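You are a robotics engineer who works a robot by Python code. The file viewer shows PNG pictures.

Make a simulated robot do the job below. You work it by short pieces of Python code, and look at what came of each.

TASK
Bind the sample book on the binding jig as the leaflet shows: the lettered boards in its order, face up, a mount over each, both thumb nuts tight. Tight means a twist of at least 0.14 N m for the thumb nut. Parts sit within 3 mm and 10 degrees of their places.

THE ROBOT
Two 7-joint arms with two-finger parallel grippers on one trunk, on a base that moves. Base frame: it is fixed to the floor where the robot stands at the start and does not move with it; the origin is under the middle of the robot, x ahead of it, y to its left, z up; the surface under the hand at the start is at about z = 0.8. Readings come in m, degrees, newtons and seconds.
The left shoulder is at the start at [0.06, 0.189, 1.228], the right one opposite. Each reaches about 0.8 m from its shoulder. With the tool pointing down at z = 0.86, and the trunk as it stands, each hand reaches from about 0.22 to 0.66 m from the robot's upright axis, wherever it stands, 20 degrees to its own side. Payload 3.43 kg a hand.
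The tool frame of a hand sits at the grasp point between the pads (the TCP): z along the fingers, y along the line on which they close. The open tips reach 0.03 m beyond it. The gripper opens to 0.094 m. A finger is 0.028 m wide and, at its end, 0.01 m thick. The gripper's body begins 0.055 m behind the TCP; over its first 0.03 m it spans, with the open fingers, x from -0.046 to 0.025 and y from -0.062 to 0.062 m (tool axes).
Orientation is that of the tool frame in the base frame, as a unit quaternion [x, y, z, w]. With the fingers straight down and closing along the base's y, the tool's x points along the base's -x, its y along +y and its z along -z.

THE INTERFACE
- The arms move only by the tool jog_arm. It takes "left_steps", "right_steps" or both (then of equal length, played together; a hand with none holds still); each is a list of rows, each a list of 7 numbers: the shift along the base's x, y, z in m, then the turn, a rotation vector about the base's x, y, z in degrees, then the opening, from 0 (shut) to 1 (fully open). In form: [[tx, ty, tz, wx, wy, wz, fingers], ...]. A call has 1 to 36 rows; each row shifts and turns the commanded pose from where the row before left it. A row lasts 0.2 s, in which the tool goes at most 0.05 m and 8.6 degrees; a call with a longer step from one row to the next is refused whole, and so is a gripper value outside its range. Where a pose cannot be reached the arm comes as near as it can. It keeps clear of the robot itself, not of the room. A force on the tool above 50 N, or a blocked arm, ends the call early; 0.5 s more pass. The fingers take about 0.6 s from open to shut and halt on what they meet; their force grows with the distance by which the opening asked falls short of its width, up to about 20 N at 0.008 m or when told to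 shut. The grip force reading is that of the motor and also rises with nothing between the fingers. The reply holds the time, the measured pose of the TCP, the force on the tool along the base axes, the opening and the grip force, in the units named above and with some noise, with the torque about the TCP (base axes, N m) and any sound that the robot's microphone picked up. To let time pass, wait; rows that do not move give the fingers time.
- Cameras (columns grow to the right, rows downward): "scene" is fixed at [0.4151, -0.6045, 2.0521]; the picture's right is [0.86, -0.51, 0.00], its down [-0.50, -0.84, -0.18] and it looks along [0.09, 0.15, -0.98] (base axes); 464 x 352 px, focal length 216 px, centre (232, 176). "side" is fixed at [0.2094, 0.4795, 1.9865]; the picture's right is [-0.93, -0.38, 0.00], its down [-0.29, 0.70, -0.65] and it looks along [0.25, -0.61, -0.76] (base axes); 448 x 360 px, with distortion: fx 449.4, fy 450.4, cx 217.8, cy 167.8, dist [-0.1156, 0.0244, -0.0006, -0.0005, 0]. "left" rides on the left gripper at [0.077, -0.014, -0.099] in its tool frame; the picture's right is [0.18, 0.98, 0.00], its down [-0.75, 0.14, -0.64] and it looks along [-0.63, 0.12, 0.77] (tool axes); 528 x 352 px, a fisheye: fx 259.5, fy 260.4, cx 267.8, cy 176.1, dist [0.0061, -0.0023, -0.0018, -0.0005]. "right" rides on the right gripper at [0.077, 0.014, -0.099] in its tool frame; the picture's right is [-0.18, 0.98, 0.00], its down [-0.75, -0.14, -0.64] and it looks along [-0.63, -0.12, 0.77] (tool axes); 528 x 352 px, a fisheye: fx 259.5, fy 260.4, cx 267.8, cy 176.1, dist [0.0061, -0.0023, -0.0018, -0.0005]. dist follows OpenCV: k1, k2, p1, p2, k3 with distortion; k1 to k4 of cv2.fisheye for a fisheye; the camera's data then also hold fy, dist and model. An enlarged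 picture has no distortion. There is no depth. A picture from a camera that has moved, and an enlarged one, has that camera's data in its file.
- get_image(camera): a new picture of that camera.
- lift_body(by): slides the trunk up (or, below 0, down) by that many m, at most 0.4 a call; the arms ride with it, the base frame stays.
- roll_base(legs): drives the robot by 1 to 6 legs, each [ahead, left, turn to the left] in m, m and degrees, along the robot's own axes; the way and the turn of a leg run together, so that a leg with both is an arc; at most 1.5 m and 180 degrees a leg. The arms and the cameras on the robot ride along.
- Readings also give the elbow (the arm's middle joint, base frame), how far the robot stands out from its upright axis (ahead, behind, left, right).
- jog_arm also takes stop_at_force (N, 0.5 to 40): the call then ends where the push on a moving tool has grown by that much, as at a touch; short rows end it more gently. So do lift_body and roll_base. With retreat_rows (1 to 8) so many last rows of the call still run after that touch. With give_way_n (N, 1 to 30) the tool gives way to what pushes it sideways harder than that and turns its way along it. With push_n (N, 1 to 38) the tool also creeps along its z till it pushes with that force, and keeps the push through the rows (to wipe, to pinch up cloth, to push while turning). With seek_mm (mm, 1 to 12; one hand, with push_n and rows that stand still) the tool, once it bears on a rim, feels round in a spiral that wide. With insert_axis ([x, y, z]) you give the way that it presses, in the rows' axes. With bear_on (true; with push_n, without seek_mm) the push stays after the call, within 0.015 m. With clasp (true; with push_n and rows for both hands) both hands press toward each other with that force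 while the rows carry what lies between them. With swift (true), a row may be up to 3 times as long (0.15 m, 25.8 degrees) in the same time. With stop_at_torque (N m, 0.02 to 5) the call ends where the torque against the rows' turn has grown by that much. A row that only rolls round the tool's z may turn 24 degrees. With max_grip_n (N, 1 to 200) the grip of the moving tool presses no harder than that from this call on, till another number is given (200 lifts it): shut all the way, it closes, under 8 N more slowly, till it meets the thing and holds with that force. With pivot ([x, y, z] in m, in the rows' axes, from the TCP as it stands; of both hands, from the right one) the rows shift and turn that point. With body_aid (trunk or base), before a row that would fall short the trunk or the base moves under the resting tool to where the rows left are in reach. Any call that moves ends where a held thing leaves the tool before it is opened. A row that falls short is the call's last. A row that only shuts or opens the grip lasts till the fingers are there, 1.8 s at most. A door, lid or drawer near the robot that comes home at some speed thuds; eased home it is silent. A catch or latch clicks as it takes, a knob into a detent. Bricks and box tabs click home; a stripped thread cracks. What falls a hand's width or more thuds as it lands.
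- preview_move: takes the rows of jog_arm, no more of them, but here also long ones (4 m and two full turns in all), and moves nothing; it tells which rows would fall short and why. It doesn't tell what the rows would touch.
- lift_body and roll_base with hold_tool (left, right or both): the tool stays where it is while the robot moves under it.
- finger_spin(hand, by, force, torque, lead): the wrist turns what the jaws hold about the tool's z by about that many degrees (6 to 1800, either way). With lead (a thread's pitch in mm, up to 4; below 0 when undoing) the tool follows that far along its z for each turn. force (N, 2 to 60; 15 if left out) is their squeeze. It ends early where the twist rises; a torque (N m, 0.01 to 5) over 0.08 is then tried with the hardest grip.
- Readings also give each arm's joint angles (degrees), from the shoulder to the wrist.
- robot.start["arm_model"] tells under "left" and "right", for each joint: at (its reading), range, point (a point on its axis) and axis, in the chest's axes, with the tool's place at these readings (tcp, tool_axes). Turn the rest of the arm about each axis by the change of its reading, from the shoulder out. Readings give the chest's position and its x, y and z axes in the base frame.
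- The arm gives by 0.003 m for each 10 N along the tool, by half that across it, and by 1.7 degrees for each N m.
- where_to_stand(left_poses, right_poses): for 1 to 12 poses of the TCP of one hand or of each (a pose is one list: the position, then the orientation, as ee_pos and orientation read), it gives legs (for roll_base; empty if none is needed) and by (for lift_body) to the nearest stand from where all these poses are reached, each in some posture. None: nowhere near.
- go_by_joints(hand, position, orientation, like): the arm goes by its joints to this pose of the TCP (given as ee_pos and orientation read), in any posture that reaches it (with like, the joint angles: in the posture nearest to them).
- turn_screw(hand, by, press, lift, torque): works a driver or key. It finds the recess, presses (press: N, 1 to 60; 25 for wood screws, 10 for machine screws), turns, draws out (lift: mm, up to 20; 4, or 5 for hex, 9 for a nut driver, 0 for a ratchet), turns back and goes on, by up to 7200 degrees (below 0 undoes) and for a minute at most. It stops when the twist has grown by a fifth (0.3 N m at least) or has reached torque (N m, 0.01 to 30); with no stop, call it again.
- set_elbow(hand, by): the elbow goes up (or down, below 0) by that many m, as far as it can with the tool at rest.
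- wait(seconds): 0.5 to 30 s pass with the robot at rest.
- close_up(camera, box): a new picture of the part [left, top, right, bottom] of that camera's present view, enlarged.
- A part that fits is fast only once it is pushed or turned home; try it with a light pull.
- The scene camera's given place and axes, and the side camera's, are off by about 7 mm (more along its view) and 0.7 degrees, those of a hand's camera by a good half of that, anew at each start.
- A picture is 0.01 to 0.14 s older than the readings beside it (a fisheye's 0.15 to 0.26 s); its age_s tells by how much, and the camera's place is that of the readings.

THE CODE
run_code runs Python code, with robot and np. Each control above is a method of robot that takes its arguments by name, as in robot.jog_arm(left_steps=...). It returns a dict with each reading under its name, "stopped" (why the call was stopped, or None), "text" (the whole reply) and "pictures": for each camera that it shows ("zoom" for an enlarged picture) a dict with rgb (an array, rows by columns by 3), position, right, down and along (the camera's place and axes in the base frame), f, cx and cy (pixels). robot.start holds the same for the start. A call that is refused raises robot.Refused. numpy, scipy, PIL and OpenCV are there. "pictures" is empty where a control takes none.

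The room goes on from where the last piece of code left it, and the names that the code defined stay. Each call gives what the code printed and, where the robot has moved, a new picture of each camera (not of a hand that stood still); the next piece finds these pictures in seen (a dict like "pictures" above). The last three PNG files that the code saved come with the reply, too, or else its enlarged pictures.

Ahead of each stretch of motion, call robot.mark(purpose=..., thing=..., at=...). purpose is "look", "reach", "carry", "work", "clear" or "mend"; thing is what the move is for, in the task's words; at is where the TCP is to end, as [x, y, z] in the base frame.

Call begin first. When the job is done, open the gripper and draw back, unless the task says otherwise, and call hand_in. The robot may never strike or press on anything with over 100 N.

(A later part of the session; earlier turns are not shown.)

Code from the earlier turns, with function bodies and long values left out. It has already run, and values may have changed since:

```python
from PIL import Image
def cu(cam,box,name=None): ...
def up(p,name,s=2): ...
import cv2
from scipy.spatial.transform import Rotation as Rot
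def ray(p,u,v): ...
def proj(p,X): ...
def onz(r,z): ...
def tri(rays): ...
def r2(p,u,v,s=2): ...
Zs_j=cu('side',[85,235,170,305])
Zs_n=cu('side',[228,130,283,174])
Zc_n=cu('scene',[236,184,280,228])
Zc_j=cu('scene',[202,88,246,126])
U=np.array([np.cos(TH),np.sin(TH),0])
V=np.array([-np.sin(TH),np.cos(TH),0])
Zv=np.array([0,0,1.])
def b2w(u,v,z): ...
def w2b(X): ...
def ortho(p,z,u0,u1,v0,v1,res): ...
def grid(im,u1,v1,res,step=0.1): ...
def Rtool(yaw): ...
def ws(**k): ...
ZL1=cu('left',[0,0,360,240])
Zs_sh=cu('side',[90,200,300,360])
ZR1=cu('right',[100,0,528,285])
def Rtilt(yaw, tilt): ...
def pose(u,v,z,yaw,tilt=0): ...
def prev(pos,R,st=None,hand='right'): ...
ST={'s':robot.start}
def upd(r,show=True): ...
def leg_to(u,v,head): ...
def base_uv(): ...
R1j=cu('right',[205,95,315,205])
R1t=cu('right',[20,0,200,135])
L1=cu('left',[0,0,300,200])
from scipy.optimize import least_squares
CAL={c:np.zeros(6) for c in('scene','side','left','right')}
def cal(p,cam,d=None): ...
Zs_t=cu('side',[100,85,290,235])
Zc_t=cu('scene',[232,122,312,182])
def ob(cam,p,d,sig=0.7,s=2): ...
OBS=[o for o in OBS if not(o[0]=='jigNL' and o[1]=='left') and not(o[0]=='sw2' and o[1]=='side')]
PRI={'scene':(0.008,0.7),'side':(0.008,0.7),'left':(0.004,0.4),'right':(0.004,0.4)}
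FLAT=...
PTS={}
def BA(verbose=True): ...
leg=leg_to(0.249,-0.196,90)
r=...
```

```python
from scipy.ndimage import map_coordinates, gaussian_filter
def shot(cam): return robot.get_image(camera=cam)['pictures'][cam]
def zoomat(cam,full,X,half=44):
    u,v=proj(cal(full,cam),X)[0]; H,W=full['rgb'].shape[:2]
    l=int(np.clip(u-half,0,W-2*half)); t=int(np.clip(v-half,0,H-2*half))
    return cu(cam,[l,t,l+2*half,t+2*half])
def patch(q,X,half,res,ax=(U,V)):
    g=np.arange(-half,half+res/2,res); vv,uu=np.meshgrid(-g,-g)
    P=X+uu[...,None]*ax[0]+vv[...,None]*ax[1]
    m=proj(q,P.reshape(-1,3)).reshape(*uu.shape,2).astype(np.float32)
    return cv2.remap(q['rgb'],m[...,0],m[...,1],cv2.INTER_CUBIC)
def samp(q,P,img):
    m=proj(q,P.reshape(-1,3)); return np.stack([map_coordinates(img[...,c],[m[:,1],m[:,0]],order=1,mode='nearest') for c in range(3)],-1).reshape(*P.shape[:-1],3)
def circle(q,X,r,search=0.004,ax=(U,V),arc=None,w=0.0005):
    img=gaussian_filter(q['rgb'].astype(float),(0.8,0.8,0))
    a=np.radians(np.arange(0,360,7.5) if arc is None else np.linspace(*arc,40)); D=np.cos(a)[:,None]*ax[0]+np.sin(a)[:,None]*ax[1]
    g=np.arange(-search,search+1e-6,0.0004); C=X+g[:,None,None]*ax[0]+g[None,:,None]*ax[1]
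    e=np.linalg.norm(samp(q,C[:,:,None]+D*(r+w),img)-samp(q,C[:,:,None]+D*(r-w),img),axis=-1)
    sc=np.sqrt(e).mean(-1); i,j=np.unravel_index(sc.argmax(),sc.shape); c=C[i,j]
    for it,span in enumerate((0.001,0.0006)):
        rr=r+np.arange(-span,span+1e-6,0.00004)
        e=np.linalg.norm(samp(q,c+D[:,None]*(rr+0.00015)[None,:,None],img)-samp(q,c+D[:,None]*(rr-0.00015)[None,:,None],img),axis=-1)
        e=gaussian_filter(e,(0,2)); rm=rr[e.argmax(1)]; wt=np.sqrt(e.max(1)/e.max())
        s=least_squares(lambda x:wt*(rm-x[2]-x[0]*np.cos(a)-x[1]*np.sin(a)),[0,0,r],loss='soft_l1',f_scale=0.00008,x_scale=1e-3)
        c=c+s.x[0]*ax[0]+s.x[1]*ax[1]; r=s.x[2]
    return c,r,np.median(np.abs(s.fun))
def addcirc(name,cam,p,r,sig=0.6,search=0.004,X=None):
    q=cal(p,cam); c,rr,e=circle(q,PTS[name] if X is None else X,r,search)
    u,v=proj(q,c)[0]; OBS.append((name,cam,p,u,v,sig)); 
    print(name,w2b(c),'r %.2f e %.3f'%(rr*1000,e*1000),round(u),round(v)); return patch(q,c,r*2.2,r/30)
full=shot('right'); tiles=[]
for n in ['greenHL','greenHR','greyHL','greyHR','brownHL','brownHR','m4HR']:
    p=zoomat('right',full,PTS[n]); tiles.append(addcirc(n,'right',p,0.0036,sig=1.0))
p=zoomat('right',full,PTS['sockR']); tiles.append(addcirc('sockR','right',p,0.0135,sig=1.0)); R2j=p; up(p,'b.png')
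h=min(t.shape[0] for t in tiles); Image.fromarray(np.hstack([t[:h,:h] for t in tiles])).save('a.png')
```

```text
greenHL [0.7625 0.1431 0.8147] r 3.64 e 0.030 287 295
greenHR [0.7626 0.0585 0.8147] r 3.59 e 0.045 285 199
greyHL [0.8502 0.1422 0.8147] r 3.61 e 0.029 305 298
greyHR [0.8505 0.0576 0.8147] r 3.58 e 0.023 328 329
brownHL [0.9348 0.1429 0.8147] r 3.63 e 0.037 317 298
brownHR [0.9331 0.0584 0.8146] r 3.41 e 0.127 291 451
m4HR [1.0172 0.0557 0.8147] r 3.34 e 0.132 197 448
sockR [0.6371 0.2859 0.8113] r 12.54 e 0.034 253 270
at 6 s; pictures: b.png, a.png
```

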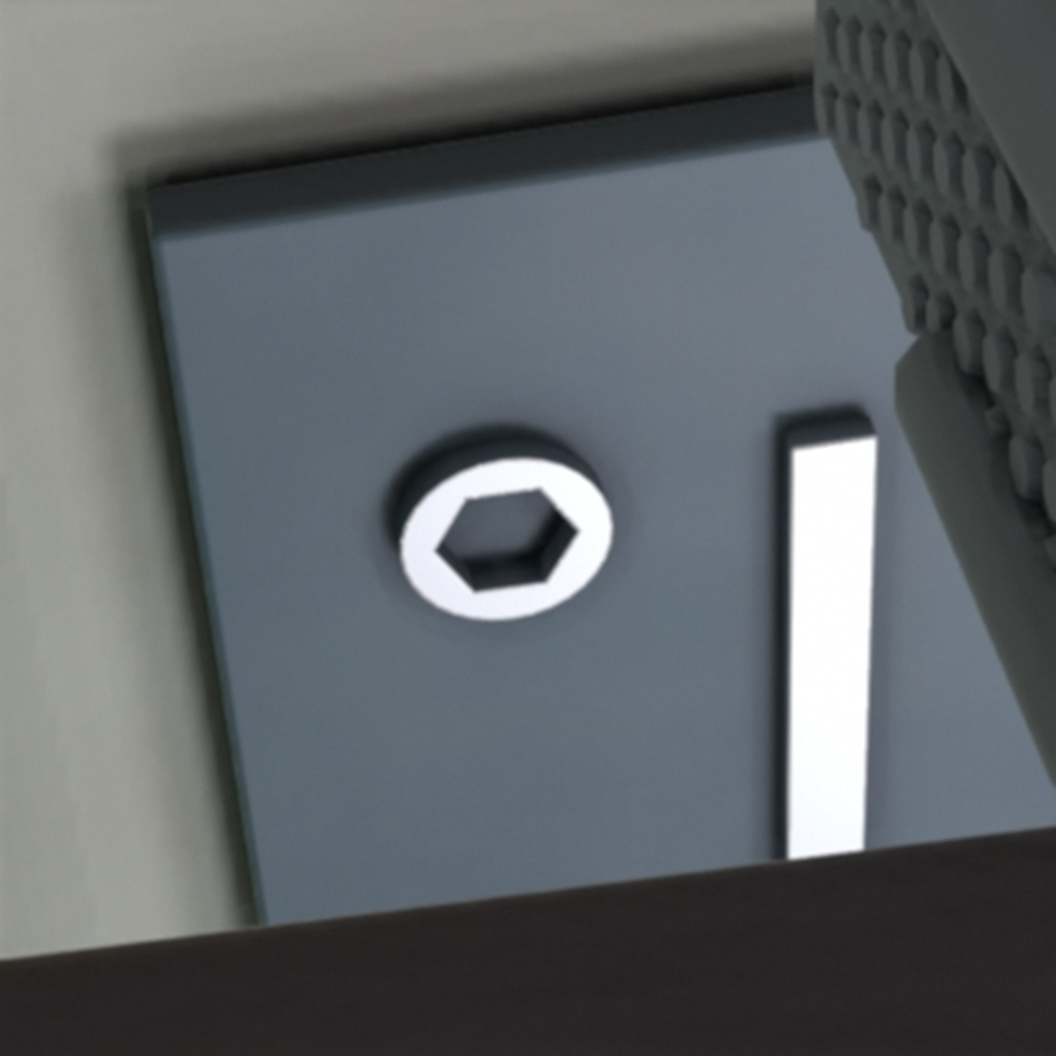

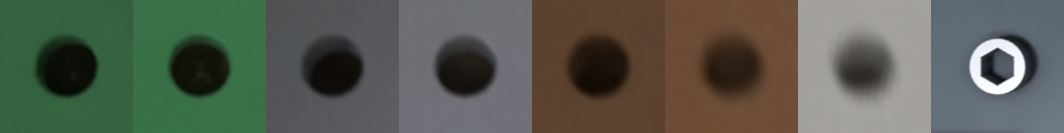

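```python
OBS=[o for o in OBS if not(o[0]=='m3HL' and o[1]=='side')]
BA(False)
F0a=cu('right',[120,110,220,210]); up(F0a,'a.png')
F0b=cu('right',[325,85,425,185]); up(F0b,'b.png')
F0s=ST['s']
Zs_n2=cu('side',[245,126,285,158]); up(Zs_n2,'c.png')
```

```text
scene [-5.9513  0.0995 -1.0305] [-0.0553 -0.437   0.2413] sd [5.2637 4.4761 4.0422] [0.1864 0.216  0.1596]
side [  0.4227   9.4244 -21.9885] [ 0.5973 -0.177  -0.082 ] sd [3.7271 5.486  4.0215] [0.1676 0.1458 0.1474]
left [ 1.6489 -0.8268 -0.7531] [0.3173 0.1628 0.2099] sd [3.1552 3.3672 3.611 ] [0.2114 0.2692 0.284 ]
right [ 1.4694 -0.4086  1.3453] [-0.3953  0.0964 -0.0739] sd [1.7684 2.4951 2.7677] [0.1251 0.1279 0.1162]
cost 23.284469900049263 n 266
big []
at 6 s; pictures: a.png, b.png, c.png
```

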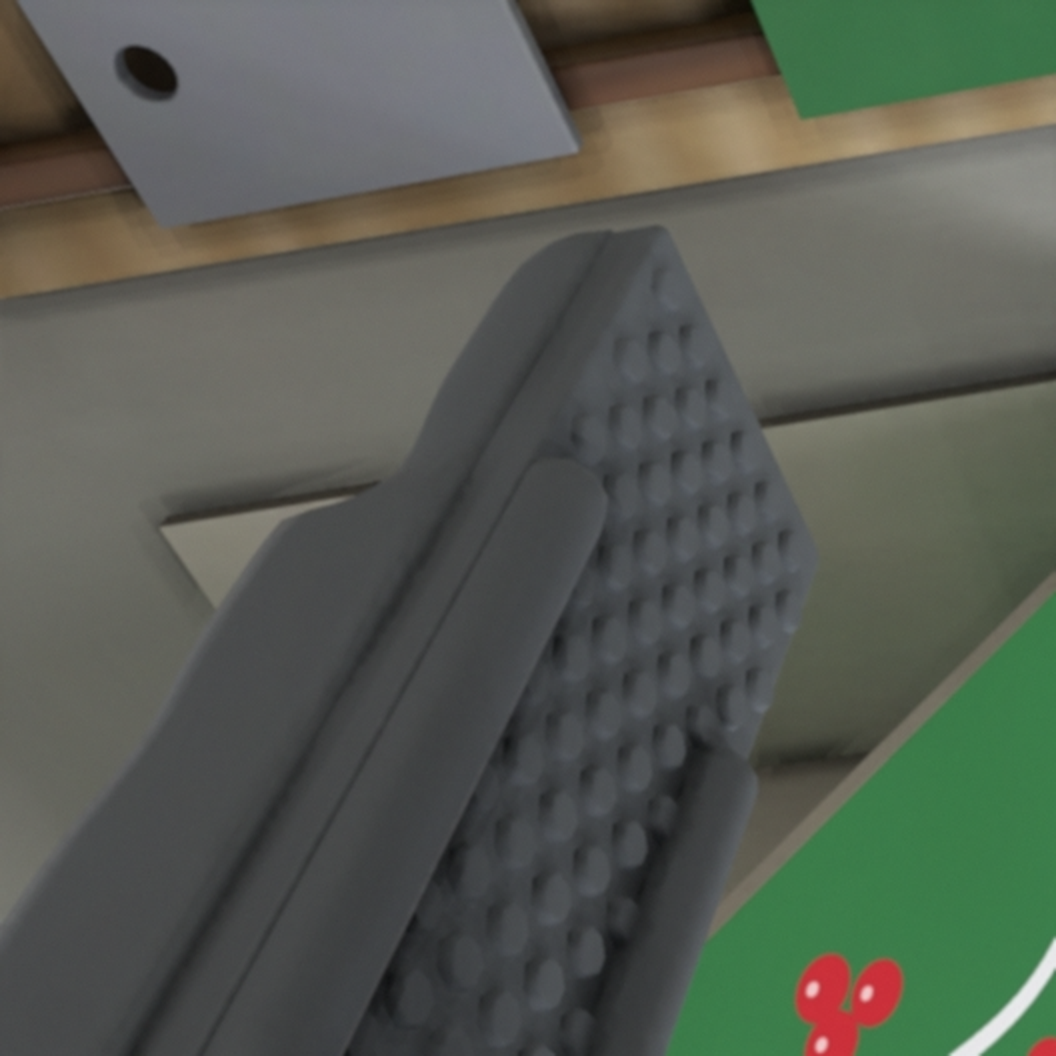

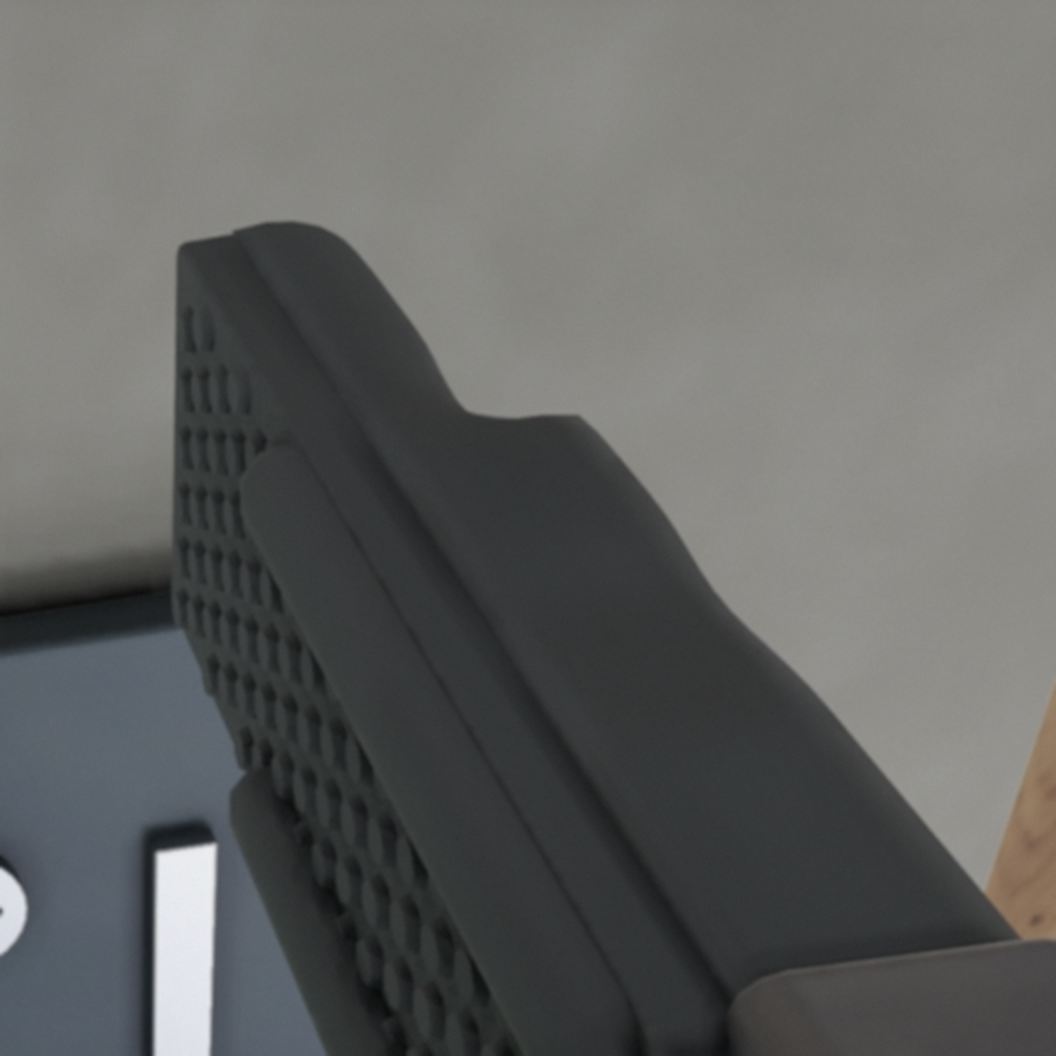

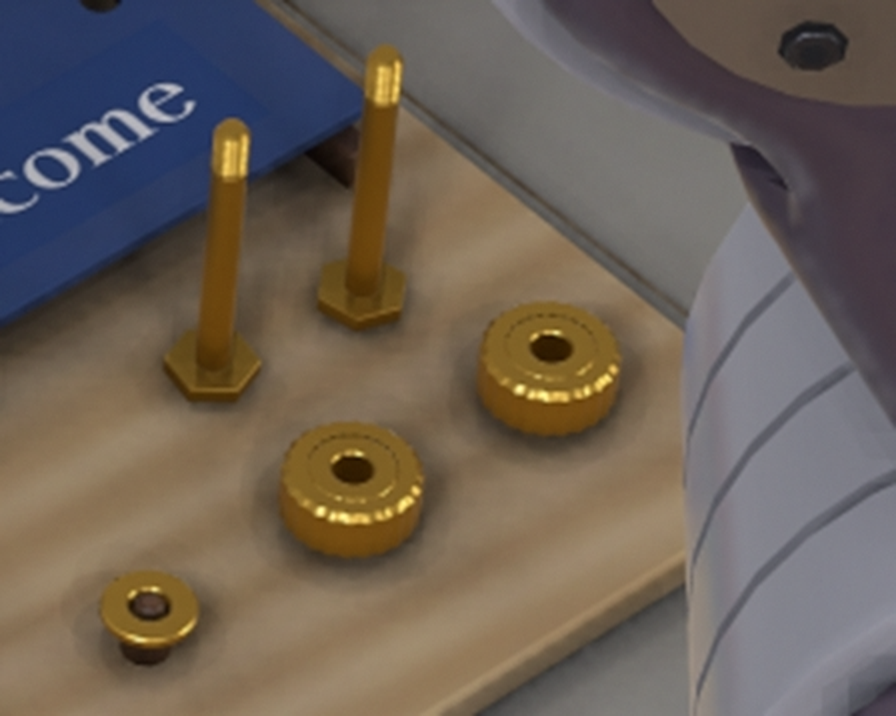

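```python
def meas(n=6):
    rs=[robot.get_image(camera='right') for i in range(n)]
    return rs
rs=meas(8)
print(rs[0].keys()); print(rs[0]['text'])
for r in rs: 
    p=r['pictures']['right']; print(r.get('right_ee_pos'),r.get('right_orientation'),p['position'],p['along'])
```

```text
dict_keys(['stopped', 'text', 'taken', 'pictures'])
taken
None None [ 0.614  -0.2684  1.0791] [ 0.3992  0.5013 -0.7676]
None None [ 0.614  -0.2684  1.0791] [ 0.3992  0.5013 -0.7676]
None None [ 0.614  -0.2684  1.0791] [ 0.3992  0.5013 -0.7676]
None None [ 0.614  -0.2684  1.0791] [ 0.3992  0.5013 -0.7676]
None None [ 0.614  -0.2684  1.0791] [ 0.3992  0.5013 -0.7676]
None None [ 0.614  -0.2684  1.0791] [ 0.3992  0.5013 -0.7676]
None None [ 0.614  -0.2684  1.0791] [ 0.3992  0.5013 -0.7676]
None None [ 0.614  -0.2684  1.0791] [ 0.3992  0.5013 -0.7676]
at 6 s; pictures: none, as the robot has not moved
```

```python
def camR(p): return np.stack([p['right'],p['down'],p['along']],1)
for st,p in ((robot.start,robot.start['pictures']['right']),(ST['s'],F0a)):
    Rt=Rot.from_quat(st['right_orientation']).as_matrix()
    print(Rt.T@(p['position']-np.array(st['right_ee_pos']))); print((Rt.T@camR(p)).T)
# left camera is the mirror image: use it too
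st=robot.start;p=st['pictures']['left'];Rt=Rot.from_quat(st['left_orientation']).as_matrix()
print(Rt.T@(p['position']-np.array(st['left_ee_pos']))); print((Rt.T@camR(p)).T)
```

```text
[ 0.0787  0.0123 -0.0985]
[[-0.1813  0.9835  0.0035]
 [-0.7541 -0.1368 -0.6425]
 [-0.6312 -0.1192  0.7664]]
[ 0.0787  0.0151 -0.0984]
[[-0.1859  0.9825  0.0024]
 [-0.7537 -0.1411 -0.6418]
 [-0.6302 -0.121   0.7668]]
[ 0.0784 -0.013  -0.0982]
[[ 0.1847  0.9828  0.0014]
 [-0.7541  0.1425 -0.6412]
 [-0.6304  0.1174  0.7673]]
at 6 s; pictures: none, as the robot has not moved
```

```python
for i in range(6):
    r=robot.wait(seconds=0.5); p=shot('right')
    print(r['right_ee_pos'],r['right_orientation'],r['right_joint angles'],r['chest position'],r['robot x, y, heading'],p['position'],p['right'],p['along'])
upd(r)
print(r['text'])
```

```text
[0.6639, -0.2057, 0.9802] [-0.516, 0.856, 0.001, -0.001] [43.0, 17.7, 24.6, 104.6, 0.0, 33.1, -43.0] [0.131, -0.287, 1.1481] [0.1287, -0.2868, 62.1] [ 0.6142 -0.2683  1.0787] [-0.7821  0.6232  0.0003] [ 0.3991  0.5012 -0.7678]
[0.664, -0.2056, 0.9801] [-0.516, 0.856, 0.001, -0.001] [43.0, 17.7, 24.6, 104.6, 0.0, 33.1, -43.0] [0.131, -0.2869, 1.1481] [0.1287, -0.2868, 62.1] [ 0.6142 -0.2682  1.0786] [-0.7821  0.6232  0.0003] [ 0.399   0.5012 -0.7678]
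[0.664, -0.2056, 0.9801] [-0.516, 0.856, 0.001, -0.001] [43.0, 17.7, 24.6, 104.6, 0.0, 33.1, -43.0] [0.131, -0.2869, 1.1481] [0.1287, -0.2868, 62.1] [ 0.6142 -0.2682  1.0786] [-0.7821  0.6232  0.0003] [ 0.3991  0.5012 -0.7678]
[0.664, -0.2056, 0.9801] [-0.516, 0.856, 0.001, -0.001] [43.0, 17.7, 24.6, 104.6, 0.0, 33.1, -43.0] [0.131, -0.2869, 1.1481] [0.1287, -0.2868, 62.1] [ 0.6142 -0.2682  1.0786] [-0.7821  0.6232  0.0003] [ 0.399   0.5012 -0.7678]
[0.664, -0.2056, 0.9801] [-0.516, 0.856, 0.001, -0.001] [43.0, 17.7, 24.6, 104.6, 0.0, 33.1, -43.0] [0.131, -0.2869, 1.1481] [0.1287, -0.2868, 62.1] [ 0.6142 -0.2682  1.0786] [-0.7821  0.6232  0.0003] [ 0.3991  0.5012 -0.7678]
[0.664, -0.2056, 0.9801] [-0.516, 0.856, 0.001, -0.001] [43.0, 17.7, 24.6, 104.6, 0.0, 33.1, -43.0] [0.131, -0.2869, 1.1481] [0.1287, -0.2868, 62.1] [ 0.6142 -0.2682  1.0786] [-0.7821  0.6232  0.0003] [ 0.3991  0.5012 -0.7678]
t 9.4 stop None uvz [0.6828 0.1302 0.9801] F [0.0, -0.6, -0.1] T [-0.01, -0.01, 0.0] open 0.0939 gf 0.1 q [43.0, 17.7, 24.6, 104.6, 0.0, 33.1, -43.0] chest 1.1481
t: 9.4
left_ee_pos: [0.2057, 0.1179, 0.9234]
left_orientation: [-0.516, 0.857, 0.001, -0.002]
left_ft_force: [0.7, 0.2, 0.5]
left_mean force: [-0.1, 0.12, 0.04]
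left_ft_torque: [-0.01, 0.03, 0.03]
left_opening: 0.094
left_gripper_force: 0.0
left_joint angles: [-11.2, 24.2, 25.9, 108.4, -0.1, 21.5, 11.3]
left_elbow: [0.1225, 0.015, 1.3681]
right_ee_pos: [0.664, -0.2056, 0.9801]
right_orientation: [-0.516, 0.856, 0.001, -0.001]
right_ft_force: [0.0, -0.6, -0.1]
right_mean force: [-0.1, 0.0, -0.03]
right_ft_torque: [-0.01, -0.01, 0.0]
right_opening: 0.0939
right_gripper_force: 0.1
right_joint angles: [43.0, 17.7, 24.6, 104.6, 0.0, 33.1, -43.0]
right_elbow: [0.494, -0.2654, 1.3951]
trunk travel left (down, up): [-0.72, 0.27]
robot x, y, heading: [0.1287, -0.2868, 62.1]
stands out: [0.443, 0.262, 0.265, 0.496]
chest position: [0.131, -0.2869, 1.1481]
chest axes: [[0.4681, 0.8837, -0.0013], [-0.8837, 0.4681, 0.0009], [0.0014, 0.0007, 1.0]]
at 9 s; pictures: scene, side
```

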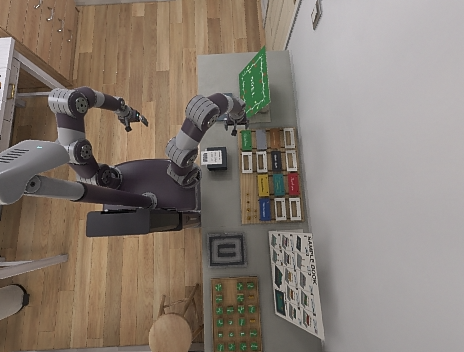

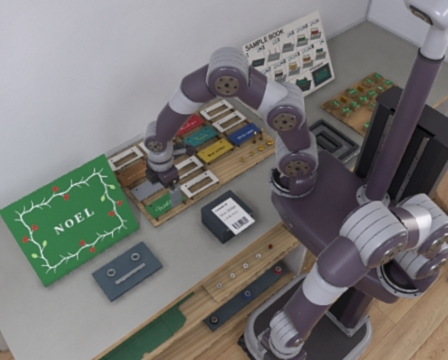

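```python
MP=np.array([0.077,0.014,-0.099])
_r=np.array([-0.1847,0.9828,0]);_a=np.array([-0.6305,-0.1185,0.7671]);_a/=np.linalg.norm(_a);_r-=_a*(_r@_a);_r/=np.linalg.norm(_r)
MR=np.stack([_r,np.cross(_a,_r),_a],1)
def toolpose(p):
    R=camR(p);u_,s_,vt=np.linalg.svd(R);R=u_@vt@MR.T
    return np.array(p['position'])-R@MP,R
def tray_(p,u,v,s=2):  # ray in tool frame
    o,d=r2(cal(p,'right'),u,v,s);t,R=toolpose(p);return R.T@(o-t),R.T@d
cs=[(F0a,664,227,1,-1),(F0a,818,555,-1,-1),(F0b,180,246,1,1),(F0b,173,615,-1,1)]
def f(x):
    out=[]
    for p,u,v,sx,sy in cs:
        o,d=tray_(p,u,v); X=x[:3]+[sx*x[3],sy*0.0939/2,0]; out+=list(np.cross(X-o,d))
    return np.array(out)*1000
s=least_squares(f,[0,0,0.03,0.014],x_scale=1e-3);print(s.x*1000,s.fun)
for n in('greenHL','sockR','sockL','n1','w1','jigNR','trayNR','m4HR'):print(n,w2b(PTS[n]))
q=cal(Zs_n2,'side');qc=cal(Zc_n,'scene')
print('p1 top',w2b(tri([r2(q,232,130),r2(qc,435,430)])[0]),'p2 top',w2b(tri([r2(q,385,58),r2(qc,434,520)])[0]))
zt=PTS['trayNR'][2]+0.004
for pts in ([(164,362),(191,391),(239,391),(260,361)],[(318,297),(359,317),(402,305),(405,274)]):
    P=np.array([w2b(onz(r2(q,*a),zt)) for a in pts]); d=np.diff(P,axis=0); print(P, np.degrees(np.arctan2(d[:,1],d[:,0]))%60,np.linalg.norm(d,axis=1))
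qq=cal(R2j,'right');P=np.array([w2b(onz(r2(qq,*a),PTS['sockR'][2])) for a in [(436,550),(467,498),(541,489),(579,531),(547,581),(475,591),(436,550)]]);d=np.diff(P,axis=0);print(np.degrees(np.arctan2(d[:,1],d[:,0]))%60,np.linalg.norm(d,axis=1))
print(toolpose(F0a))
```

```text
[ 3.4463 -1.1261 30.4202 13.4524] [-0.0142 -0.0734 -0.0429 -0.0462  0.303   0.1189 -0.0616  0.0772 -0.0468  0.0293 -0.3193  0.0957]
greenHL [0.7644 0.1439 0.812 ]
sockR [0.6382 0.2874 0.8079]
sockL [0.6384 0.3726 0.8077]
n1 [ 0.7296 -0.3166  0.8133]
w1 [ 0.7308 -0.2274  0.8098]
jigNR [0.5638 0.2389 0.8028]
trayNR [ 0.6891 -0.3907  0.7998]
m4HR [1.0209 0.0561 0.8123]
p1 top [ 0.7684 -0.323   0.8578] p2 top [ 0.7653 -0.3536  0.8579]
[[ 0.7744 -0.3163  0.8038]
 [ 0.7665 -0.3151  0.8038]
 [ 0.7614 -0.3213  0.8038]
 [ 0.7643 -0.3288  0.8038]] [51.8703 50.3838 51.4147] [0.008  0.008  0.0081]
[[ 0.7692 -0.3467  0.8038]
 [ 0.7613 -0.3488  0.8038]
 [ 0.7588 -0.3563  0.8038]
 [ 0.7639 -0.3618  0.8038]] [14.6319 11.4228 12.7645] [0.0082 0.008  0.0075]
[ 0.7086 58.6169 59.6106  0.4713  0.1914 59.6136] [0.0086 0.0087 0.0085 0.0084 0.0087 0.0086]
(array([ 0.6623, -0.207 ,  0.98  ]), array([[-0.468 , -0.8837, -0.0007],
       [-0.8837,  0.468 , -0.0005],
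       [ 0.0008,  0.0004, -1.    ]]))
at 9 s; pictures: none, as the robot has not moved
```

```python
TOBS=[(p,(u+.5)/2-.5,(v+.5)/2-.5,sx,sy,0.0939) for p,u,v,sx,sy in cs]
PAD=np.array([0.0135,0.030,0.0])
def BA(verbose=False,names_show=()):
    global PAD
    cnt={}
    for o in OBS: cnt[o[0]]=cnt.get(o[0],0)+1
    names=sorted(n for n in cnt if cnt[n]>1); cams=list(CAL)
    X0=[PTS[n] if n in PTS else tri([ray(cal(o[2],o[1]),o[3],o[4]) for o in OBS if o[0]==n])[0] for n in names]
    ix={n:i for i,n in enumerate(names)}
    groups={}
    for o in OBS:
        if o[0] in ix: groups.setdefault(id(o[2]),[]).append(o)
    def res(x,det=False):
        C={c:x[6*i:6*i+6] for i,c in enumerate(cams)};pad=x[24:27];X=x[27:].reshape(-1,3);out=[];lab=[]
        for g in groups.values():
            q=cal(g[0][2],g[0][1],C[g[0][1]])
            e=(proj(q,X[[ix[o[0]] for o in g]])-np.array([[o[3],o[4]] for o in g]))/np.array([[o[5]] for o in g])
            out.append(e.ravel());lab+=[(o[0],o[1],e[j]) for j,o in enumerate(g)]
        for p,u,v,sx,sy,op in TOBS:
            t,R=toolpose(p);e=(proj(cal(p,'right',C['right']),t+R@[sx*pad[0],sy*(op/2+pad[2]),pad[1]])[0]-[u,v])/2.0
            out.append(e);lab.append(('pad','%d%d'%(sx,sy),e))
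        out.append((pad-[0.0137,0.030,0])/[0.0005,0.0005,0.0005])
        for c in cams: out.append(C[c]/np.r_[[PRI[c][0]]*3,[np.radians(PRI[c][1])]*3])
        for f in FLAT:
            zz=X[[ix[n] for n in f if n in ix],2]; out.append((zz-zz.mean())/0.0003)
        return lab if det else np.concatenate(out)
    s=least_squares(res,np.r_[np.concatenate([CAL[c] for c in cams]),PAD,np.ravel(X0)],x_scale=0.001,loss='soft_l1',f_scale=2,max_nfev=25)
    for i,c in enumerate(cams): CAL[c]=s.x[6*i:6*i+6]
    PAD=s.x[24:27]
    for n in names: PTS[n]=s.x[27:].reshape(-1,3)[ix[n]]
    cov=np.linalg.inv(s.jac.T@s.jac);sd=np.sqrt(np.diag(cov))
    i=3;c='right'; print(c,CAL[c][:3]*1000,np.degrees(CAL[c][3:]),'sd',sd[6*i:6*i+3]*1000,np.degrees(sd[6*i+3:6*i+6]),'pad',PAD*1000)
    print('cost',s.cost,'n',len(s.fun)); print('big',[(a,b,np.round(e,1)) for a,b,e in res(s.x,True) if np.abs(e).max()>2.5])
    for n in (names if verbose else names_show): print(n,w2b(PTS[n]),sd[27+3*ix[n]:30+3*ix[n]]*1000)
PRI['side']=(0.011,0.7);PRI['scene']=(0.011,0.7)
BA(names_show=['sockL','sockR','greenHL','n1','trayNR'])
def here():
    return toolpose(shot('right'))
def report():
    t,R=here(); yaw=np.degrees(np.arctan2(R[:,0]@V,R[:,0]@U)); print('tool uvz',w2b(t),'yaw %.2f'%yaw,'lean u %.2f v %.2f'%(np.degrees(R[:,2]@U),np.degrees(R[:,2]@V)));return t,R
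def path_rows(p0,R0,wps,R1,op0,op1,vmax=0.04,amax=0.015,rad=0.04,rot_span=(0,1),op_span=(0,0.8),vend=None):
    P=[np.array(p0)]+[np.array(w) for w in wps]; pts=[P[0]]
    for i in range(1,len(P)-1):
        a,b,c=P[i-1:i+2]; la,lc=np.linalg.norm(b-a),np.linalg.norm(c-b)
        rr=rad[i-1] if np.ndim(rad) else rad
        A=b+(a-b)/la*min(rr,la*(0.5 if i>1 else 0.9)); C=b+(c-b)/lc*min(rr,lc*(0.5 if i<len(P)-2 else 0.9))
        pts+=[(1-t)**2*A+2*t*(1-t)*b+t*t*C for t in np.linspace(0,1,12)]
    pts.append(P[-1]); pts=np.array(pts); s=np.r_[0,np.cumsum(np.linalg.norm(np.diff(pts,axis=0),axis=1)+1e-9)]; L=s[-1]
    w=(Rot.from_matrix(R1)*Rot.from_matrix(R0).inv()).as_rotvec(degrees=True); ang=np.linalg.norm(w)
    n=1
    while True:
        k=np.arange(n); v=np.minimum(vmax,np.minimum((k+0.7)*amax,(n-k-0.3)*amax))
        fr=np.r_[0,np.cumsum(v)/v.sum()]; rf=np.clip((fr-rot_span[0])/(rot_span[1]-rot_span[0]),0,1)
        if v.sum()>=L and np.diff(rf).max()*ang<=7: break
        n+=1
    Q=np.stack([np.interp(fr*L,s,pts[:,i]) for i in range(3)],1)
    of=np.clip((fr-op_span[0])/(op_span[1]-op_span[0]),0,1)
    return [list(map(float,np.r_[Q[i+1]-Q[i],w*(rf[i+1]-rf[i]),op0+(op1-op0)*of[i+1]])) for i in range(n)]
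OP={'v':1.0}
def go(wps,R1=None,op=None,settle=1,jog={},start=None,**k):
    t,R=start or here(); R1=R if R1 is None else R1; op=OP['v'] if op is None else op
    rows=path_rows(t,R,wps,R1,OP['v'],op,**k)+[[0,0,0,0,0,0,op]]*settle
    pv=robot.preview_move(right_steps=rows)['text']
    if 'every row is in reach' not in pv: raise RuntimeError(pv)
    r=upd(robot.jog_arm(right_steps=rows,**jog)); OP['v']=op
    t,R=report(); print('err mm',w2b(t-wps[-1])*1000,'rot',(Rot.from_matrix(R)*Rot.from_matrix(R1).inv()).as_rotvec(degrees=True),'rows',len(rows)); 
    if r['stopped'] or 'sound' in r['text']: print(r['text'])
    return r
q=cal(Zs_n2,'side');qc=cal(Zc_n,'scene')
P1=tri([r2(q,232,130),r2(qc,435,430)])[0];P2=tri([r2(q,385,58),r2(qc,434,520)])[0];print(w2b(P1),w2b(P2))
tgt=np.r_[P1[:2],0.91]
robot.mark(purpose='reach',thing='first binding post',at=list(map(float,tgt)))
r=go([b2w(0.76,-0.12,0.96),tgt],Rtool(-98.8),op=0.3,rad=0.15)
```

```text
right [2.9725 2.8362 1.8098] [-0.2624  0.2045 -0.2032] sd [0.3077 0.4639 1.4296] [0.1037 0.0969 0.0833] pad [13.5828 30.021   0.3922]
cost 25.33517649584151 n 277
big []
sockL [0.6364 0.375  0.8088] [0.8166 1.0091 1.8261]
sockR [0.6365 0.2898 0.8091] [0.5904 0.8737 1.6544]
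greenHL [0.763  0.1466 0.8137] [0.7438 0.6736 1.7523]
n1 [ 0.7298 -0.314   0.815 ] [1.1801 1.2042 1.9839]
trayNR [ 0.6895 -0.3881  0.8016] [1.2411 1.3503 2.0547]
[ 0.7685 -0.3202  0.8595] [ 0.7656 -0.3508  0.8596]
t 13.5 stop None uvz [ 0.7689 -0.3187  0.9113] F [0.2, 0.3, -0.1] T [-0.02, 0.01, 0.02] open 0.0279 gf 0.1 q [119.5, 28.7, 28.2, 96.8, 0.1, 26.3, -110.8] chest 1.1474
tool uvz [ 0.7695 -0.3199  0.9114] yaw -98.59 lean u -0.16 v 0.05
err mm [0.9633 0.3132 1.3896] rot [0.1164 0.1194 0.2131] rows 15
at 14 s; pictures: scene, right, side
```

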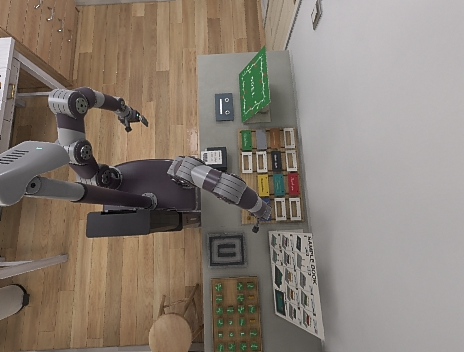

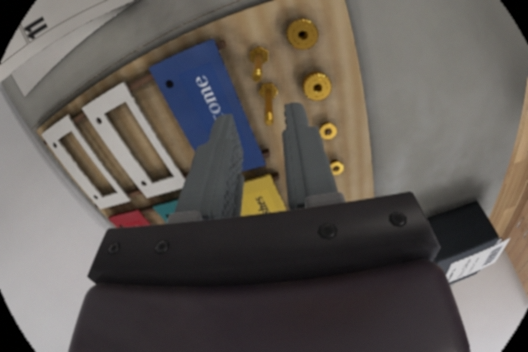

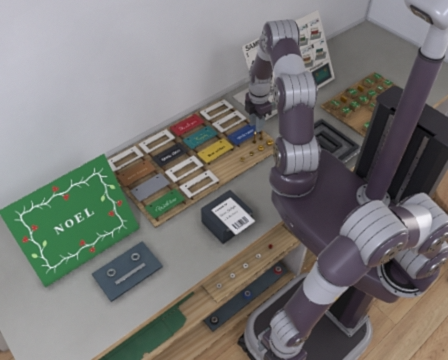

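```python
full=shot('right')
Rp=cu('right',[222,42,310,130]); up(Rp,'a.png')
tiles=[]
for n,r in (('w1',0.008),('w2',0.008),('n1',0.003),('n2',0.003)):
    p=zoomat('right',full,PTS[n]); tiles.append(addcirc(n,'right',p,r,sig=1.5))
X=PTS['blueHL']-V*0.085; p=zoomat('right',full,X); tiles.append(addcirc('blueHR','right',p,0.0036,sig=1.0,X=X))
q=cal(Zc_n,'scene');c,rr,e=circle(q,X,0.0036,w=0.001);OBS.append(('blueHR','scene',Zc_n,*proj(q,c)[0],0.7));FLAT[0].append('blueHR')
h=min(t.shape[0] for t in tiles); Image.fromarray(np.hstack([t[:h,:h] for t in tiles])).save('b.png')
Rn=cu('right',[270,10,358,98]); up(Rn,'c.png')
```

```text
w1 [ 0.7281 -0.2216  0.8114] r 7.74 e 0.107 270 282
w2 [ 0.728  -0.2663  0.8117] r 7.58 e 0.076 265 298
n1 [ 0.7258 -0.3164  0.815 ] r 2.64 e 0.067 269 274
n2 [ 0.7283 -0.3533  0.8157] r 2.34 e 0.140 268 240
blueHR [ 0.8469 -0.3545  0.8137] r 4.19 e 0.094 300 335
at 14 s; pictures: a.png, b.png, c.png
```

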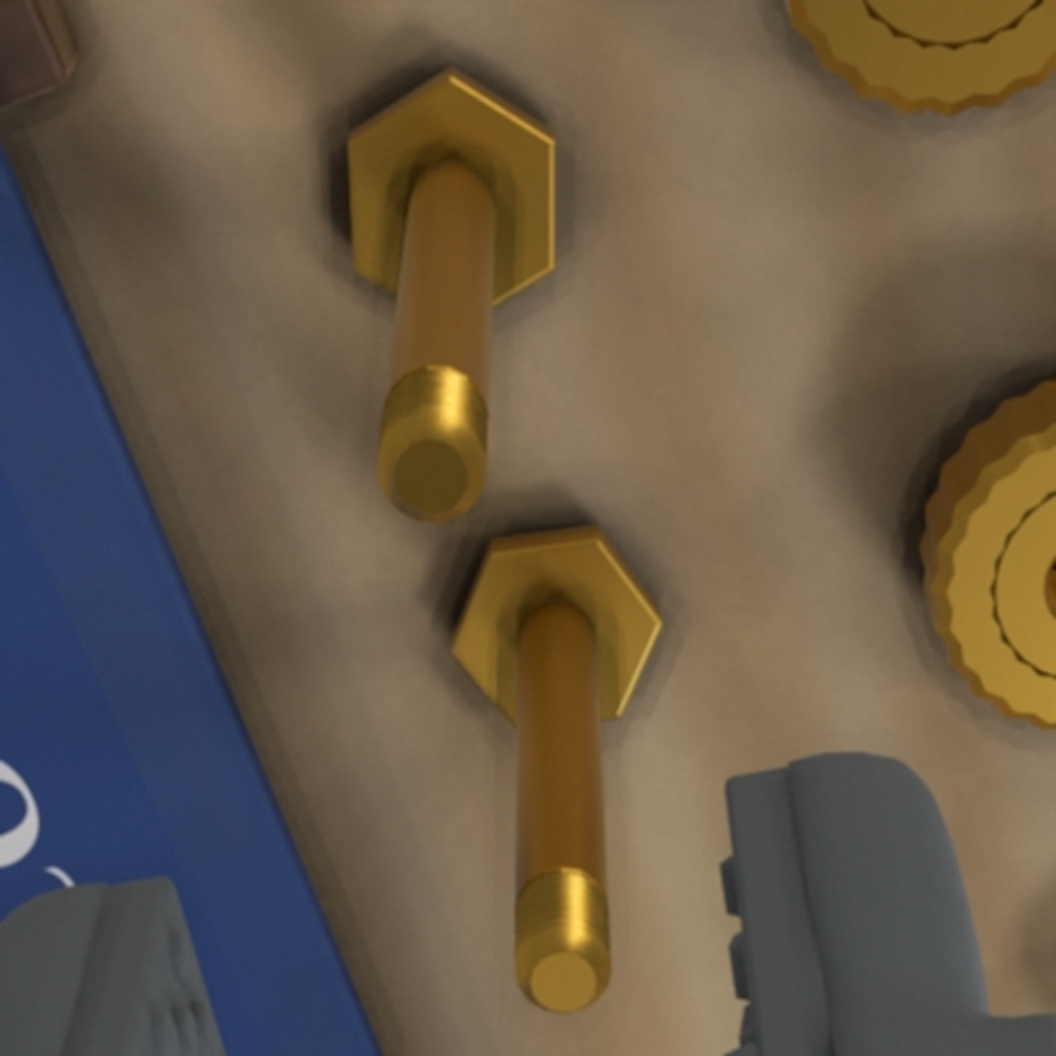

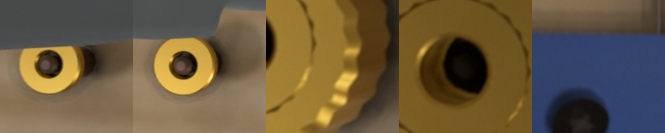

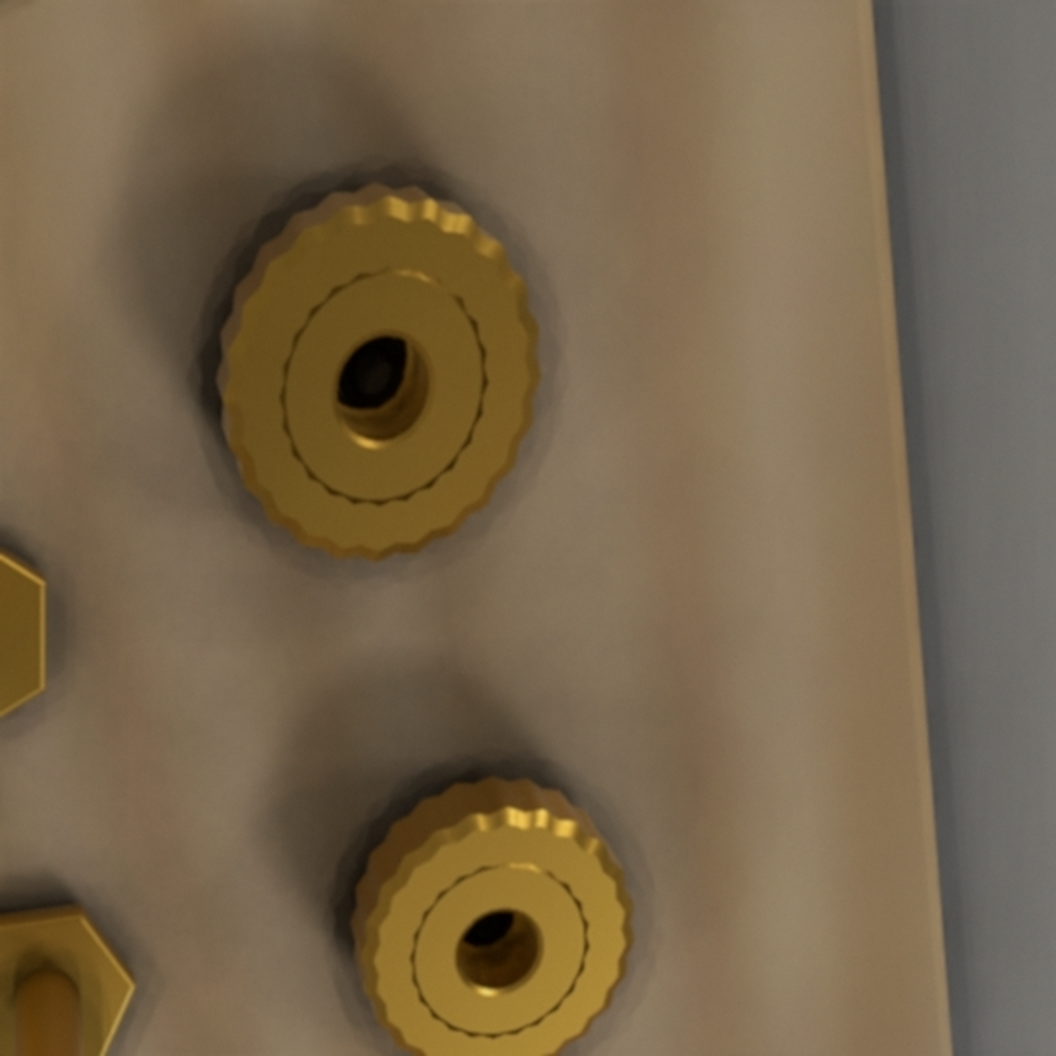

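```python
bad=[o for o in OBS if o[1]=='right' and o[0] in('n1','n2','blueHR')]
pb=[o[2] for o in bad if o[0]=='blueHR'][0]
OBS=[o for o in OBS if not any(o is b for b in bad)]
q=cal(Rn,'right');tiles=[]
for n,uv in (('n1',(501,950)),('n2',(384,388))):
    tiles.append(addcirc(n,'right',Rn,0.007,sig=1.5,search=0.001,X=onz(r2(q,*uv),PTS[n][2])))
X=onz(ray(cal(full,'right'),169,84),0.8137)
tiles.append(addcirc('blueHR','right',pb,0.0036,sig=1.0,search=0.002,X=X))
TOBS+=[(Rp,84.7,439.2,1,-1,0.0279),(Rp,363.2,389.2,1,1,0.0279)]
BA(names_show=['sockL','sockR','greenHL','n1','n2','w1','w2','blueHR','trayNR'])
def hexfit(q,pts,z,idx):
    P=np.array([w2b(onz(r2(q,*a),z)) for a in pts])[:,:2]
    def f(x): a=x[3]+np.radians(60)*np.array(idx); return (P-x[:2]-x[2]*np.stack([np.cos(a),np.sin(a)],1)).ravel()*1000
    c=P.mean(0);a0=np.arctan2(*(P[0]-c)[::-1])-np.radians(60)*idx[0]
    s=least_squares(f,[*c,0.008,a0],x_scale=[1e-3]*3+[0.1]);print('hex c',s.x[:2],'R %.2f ang %.1f res %.3f'%(s.x[2]*1000,np.degrees(s.x[3])%60,np.abs(s.fun).max()));return b2w(*s.x[:2],z),np.degrees(s.x[3])%60
q=cal(Rp,'right');zt=PTS['trayNR'][2]+0.004
H1,a1=hexfit(q,[(452,652),(489,550),(599,538),(662,623),(619,716)],zt,[0,-1,-2,-3,-4])
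H2,a2=hexfit(q,[(353,270),(349,146),(451,72),(555,141),(554,268)],zt,[0,-1,-2,-3,-4])
for H,uv in ((H1,(563,981)),(H2,(433,477))):
    X,e=tri([r2(q,*uv),(H,Zv)]);print(w2b(X),e)
for a,b in (((563,981),(232,128)),((433,477),(385,56))): X,e=tri([r2(q,*a),r2(cal(Zs_n2,'side'),*b)]);print(w2b(X),e)
h=min(t.shape[0] for t in tiles); Image.fromarray(np.hstack([t[:h,:h] for t in tiles])).save('b.png')
```

```text
n1 [ 0.7279 -0.3069  0.815 ] r 7.47 e 0.123 250 476
n2 [ 0.7279 -0.352   0.8157] r 7.43 e 0.165 191 195
blueHR [ 0.8406 -0.352   0.8137] r 3.68 e 0.025 339 337
right [2.9333 2.7836 0.2699] [-0.3823  0.2079 -0.1019] sd [0.2466 0.4424 0.8913] [0.0995 0.0796 0.0586] pad [13.7292 30.0358  0.8641]
cost 66.75581226751757 n 294
big [('n2', 'side', array([-3. , -0.5]))]
sockL [0.6357 0.3718 0.8138] [0.6947 0.7525 1.2819]
sockR [0.6363 0.2876 0.813 ] [0.5272 0.6761 1.1528]
greenHL [0.7616 0.145  0.818 ] [0.5082 0.4647 1.0696]
n1 [ 0.7277 -0.3093  0.8199] [0.416  0.4735 1.1104]
n2 [ 0.7276 -0.3534  0.8201] [0.3935 0.4039 1.169 ]
w1 [ 0.7285 -0.2226  0.8144] [0.4552 0.5625 1.0643]
w2 [ 0.7283 -0.267   0.8144] [0.4341 0.5292 1.0763]
blueHR [ 0.8385 -0.3533  0.8181] [0.4979 0.3427 1.0696]
trayNR [ 0.6878 -0.3834  0.8056] [0.517  0.7044 1.3475]
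hex c [ 0.7673 -0.3141] R 8.18 ang 48.6 res 0.172
hex c [ 0.7642 -0.3453] R 8.19 ang 11.3 res 0.232
[ 0.7673 -0.314   0.8638] [np.float64(2.868278628031153e-05), np.float64(2.8682786280343116e-05)]
[ 0.7642 -0.3452  0.864 ] [np.float64(7.338061261942338e-05), np.float64(7.338061261972374e-05)]
[ 0.7666 -0.3148  0.8647] [np.float64(0.0006110422445542055), np.float64(0.0006110422445543394)]
[ 0.7634 -0.3457  0.8643] [np.float64(0.0006793393988249853), np.float64(0.0006793393988250094)]
at 14 s; pictures: b.png
```

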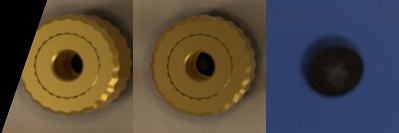

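```python
tgt=np.r_[H1[:2],0.876]
robot.mark(purpose='reach',thing='first binding post',at=list(map(float,tgt)))
r=go([np.r_[H1[:2],0.897],tgt],Rtool(-100),op=0.2,rad=0.01,amax=0.008,vmax=0.015)
```

```text
t 14.7 stop None uvz [ 0.7654 -0.3142  0.8758] F [-0.3, -0.7, 0.4] T [0.03, 0.0, -0.01] open 0.0187 gf 0.0 q [119.1, 32.6, 30.8, 95.7, 0.5, 20.8, -109.5] chest 1.1474
tool uvz [ 0.7637 -0.3158  0.8754] yaw -99.96 lean u 0.18 v 0.07
err mm [-3.6722 -1.7225 -0.6209] rot [-0.0192 -0.1922  0.0412] rows 5
at 15 s; pictures: scene, right, side
```

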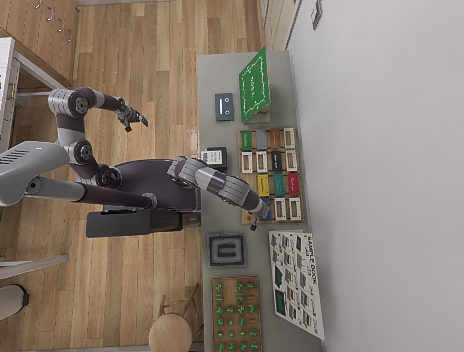

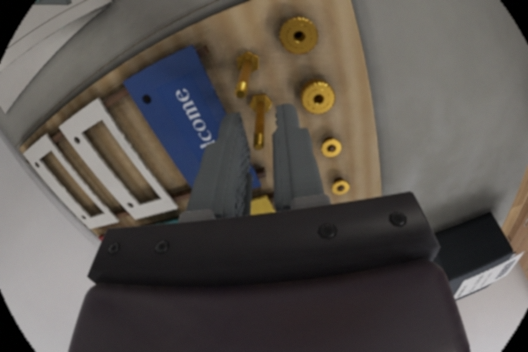

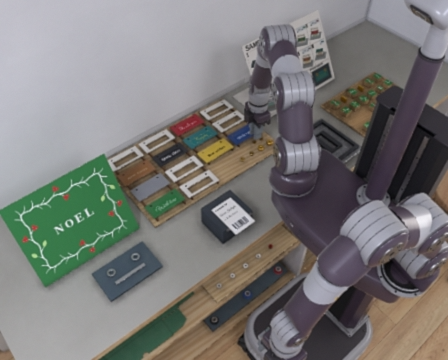

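```python
pa=seen['right']; print(w2b(toolpose(pa)[0]))
r=upd(robot.wait(seconds=0.5)); report()
full=shot('right')
def chk(n,r,search=0.004):
    p=zoomat('right',full,PTS[n]);q=cal(p,'right');c,rr,e=circle(q,PTS[n],r,search);print(n,w2b(c-PTS[n])*1000,'r %.2f e %.3f'%(rr*1000,e*1000));return p
for n,r_ in (('w1',0.0075),('w2',0.0075),('n1',0.0072),('n2',0.0072),('blueHR',0.0036)): chk(n,r_)
Rp2=cu('right',[215,70,303,158]); up(Rp2,'a.png')
```

```text
[ 0.7637 -0.3158  0.8754]
t 15.2 stop None uvz [ 0.7654 -0.3142  0.876 ] F [-0.5, 0.3, -0.3] T [-0.03, 0.0, 0.02] open 0.0187 gf 0.0 q [119.1, 32.5, 30.8, 95.7, 0.5, 20.8, -109.5] chest 1.1474
tool uvz [ 0.7637 -0.3156  0.8757] yaw -99.93 lean u 0.20 v 0.04
w1 [-1.3677  2.6459  0.    ] r 7.72 e 0.004
w2 [-1.4579  2.3732  0.    ] r 7.72 e 0.023
n1 [-1.2853 -0.9374  0.    ] r 7.32 e 0.066
n2 [-2.4855  3.0758  0.    ] r 7.30 e 0.105
blueHR [-1.8487 -1.0786  0.    ] r 3.63 e 0.030
at 15 s; pictures: scene, side, a.png
```

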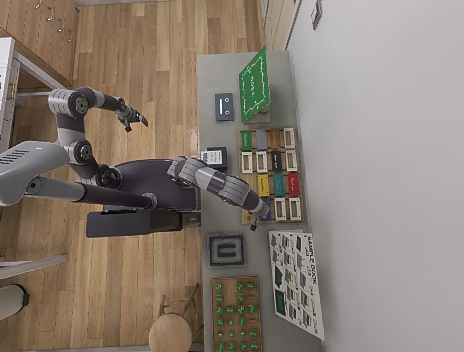

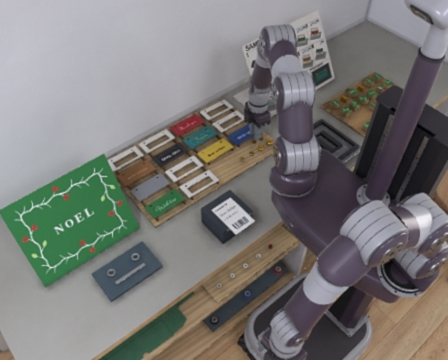

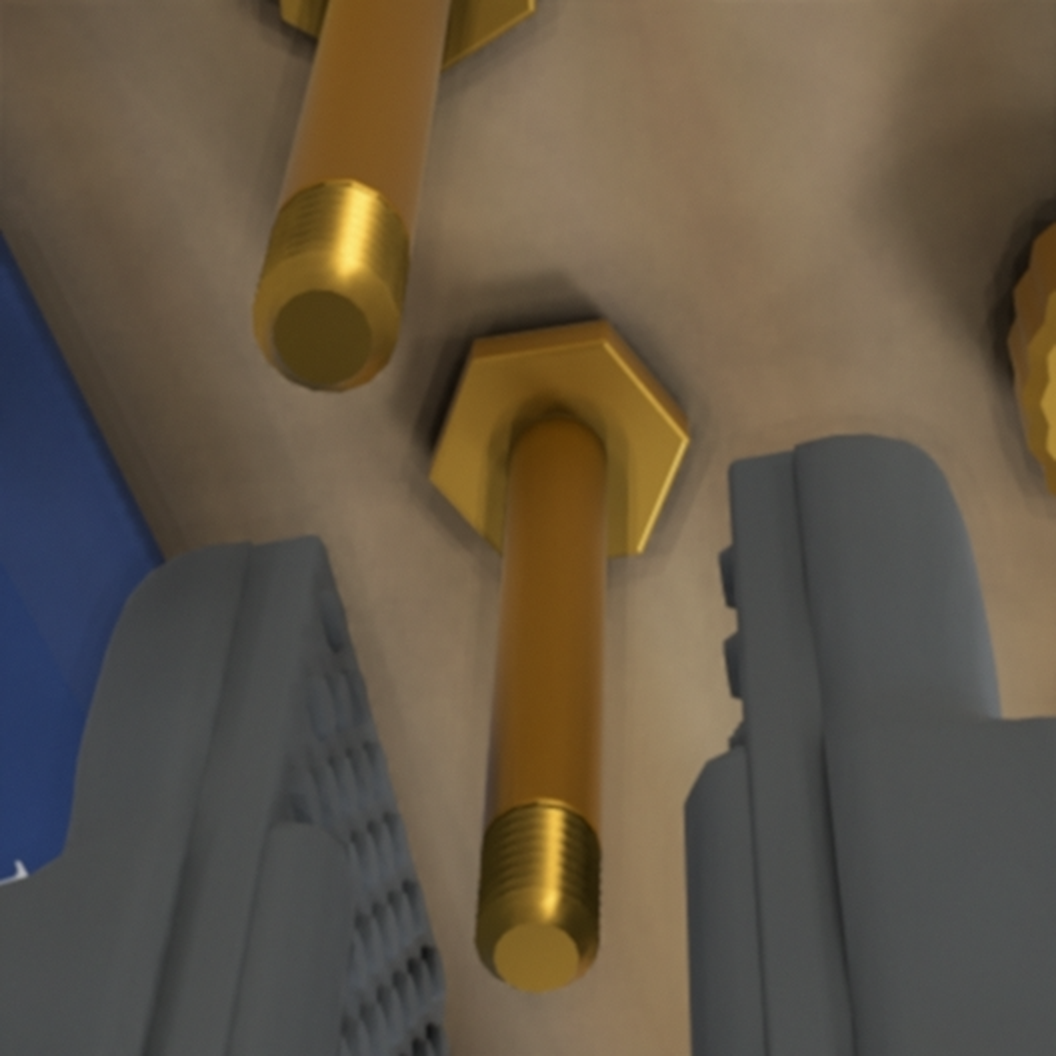

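```python
q=cal(Rp2,'right');t,R=toolpose(Rp2)
H,a=hexfit(q,[(429,477),(470,359),(607,340),(690,439),(642,554)],zt,[0,-1,-2,-3,-4])
X,e=tri([r2(q,536,957),(H,Zv)]);print(w2b(X),e,'tool',R.T@(H-t)*1000,R.T@(X-t)*1000)
print('top on z',w2b(onz(r2(q,536,957),0.8638)), w2b(onz(r2(q,321,339),0.864)))
tiles=[]
for n,r_ in (('w1',0.0077),('w2',0.0077),('n1',0.0073),('n2',0.0073),('blueHR',0.0036)):
    p=zoomat('right',full,PTS[n]);q=cal(p,'right');tiles.append(patch(q,PTS[n],0.015,0.00015))
t2=[]
for n in ('w1','w2','n1','n2','blueHR'):
    o=[o for o in OBS if o[0]==n and o[1]=='right'][-1];t2.append(patch(cal(o[2],'right'),PTS[n],0.015,0.00015))
im=np.vstack([np.hstack(t2),np.hstack(tiles)]);im[100::201]=255;im[:,100::201]=255
Image.fromarray(im).save('a.png')
```

```text
hex c [ 0.7658 -0.3152] R 8.17 ang 48.5 res 0.099
[ 0.7657 -0.3152  0.8636] [np.float64(4.459589868737146e-05), np.float64(4.459589868738703e-05)] tool [-0.6143 -1.7846 66.0312] [-0.6975 -1.9245 12.1   ]
top on z [ 0.7656 -0.3154  0.8638] [ 0.7626 -0.3464  0.864 ]
at 15 s; pictures: a.png
```

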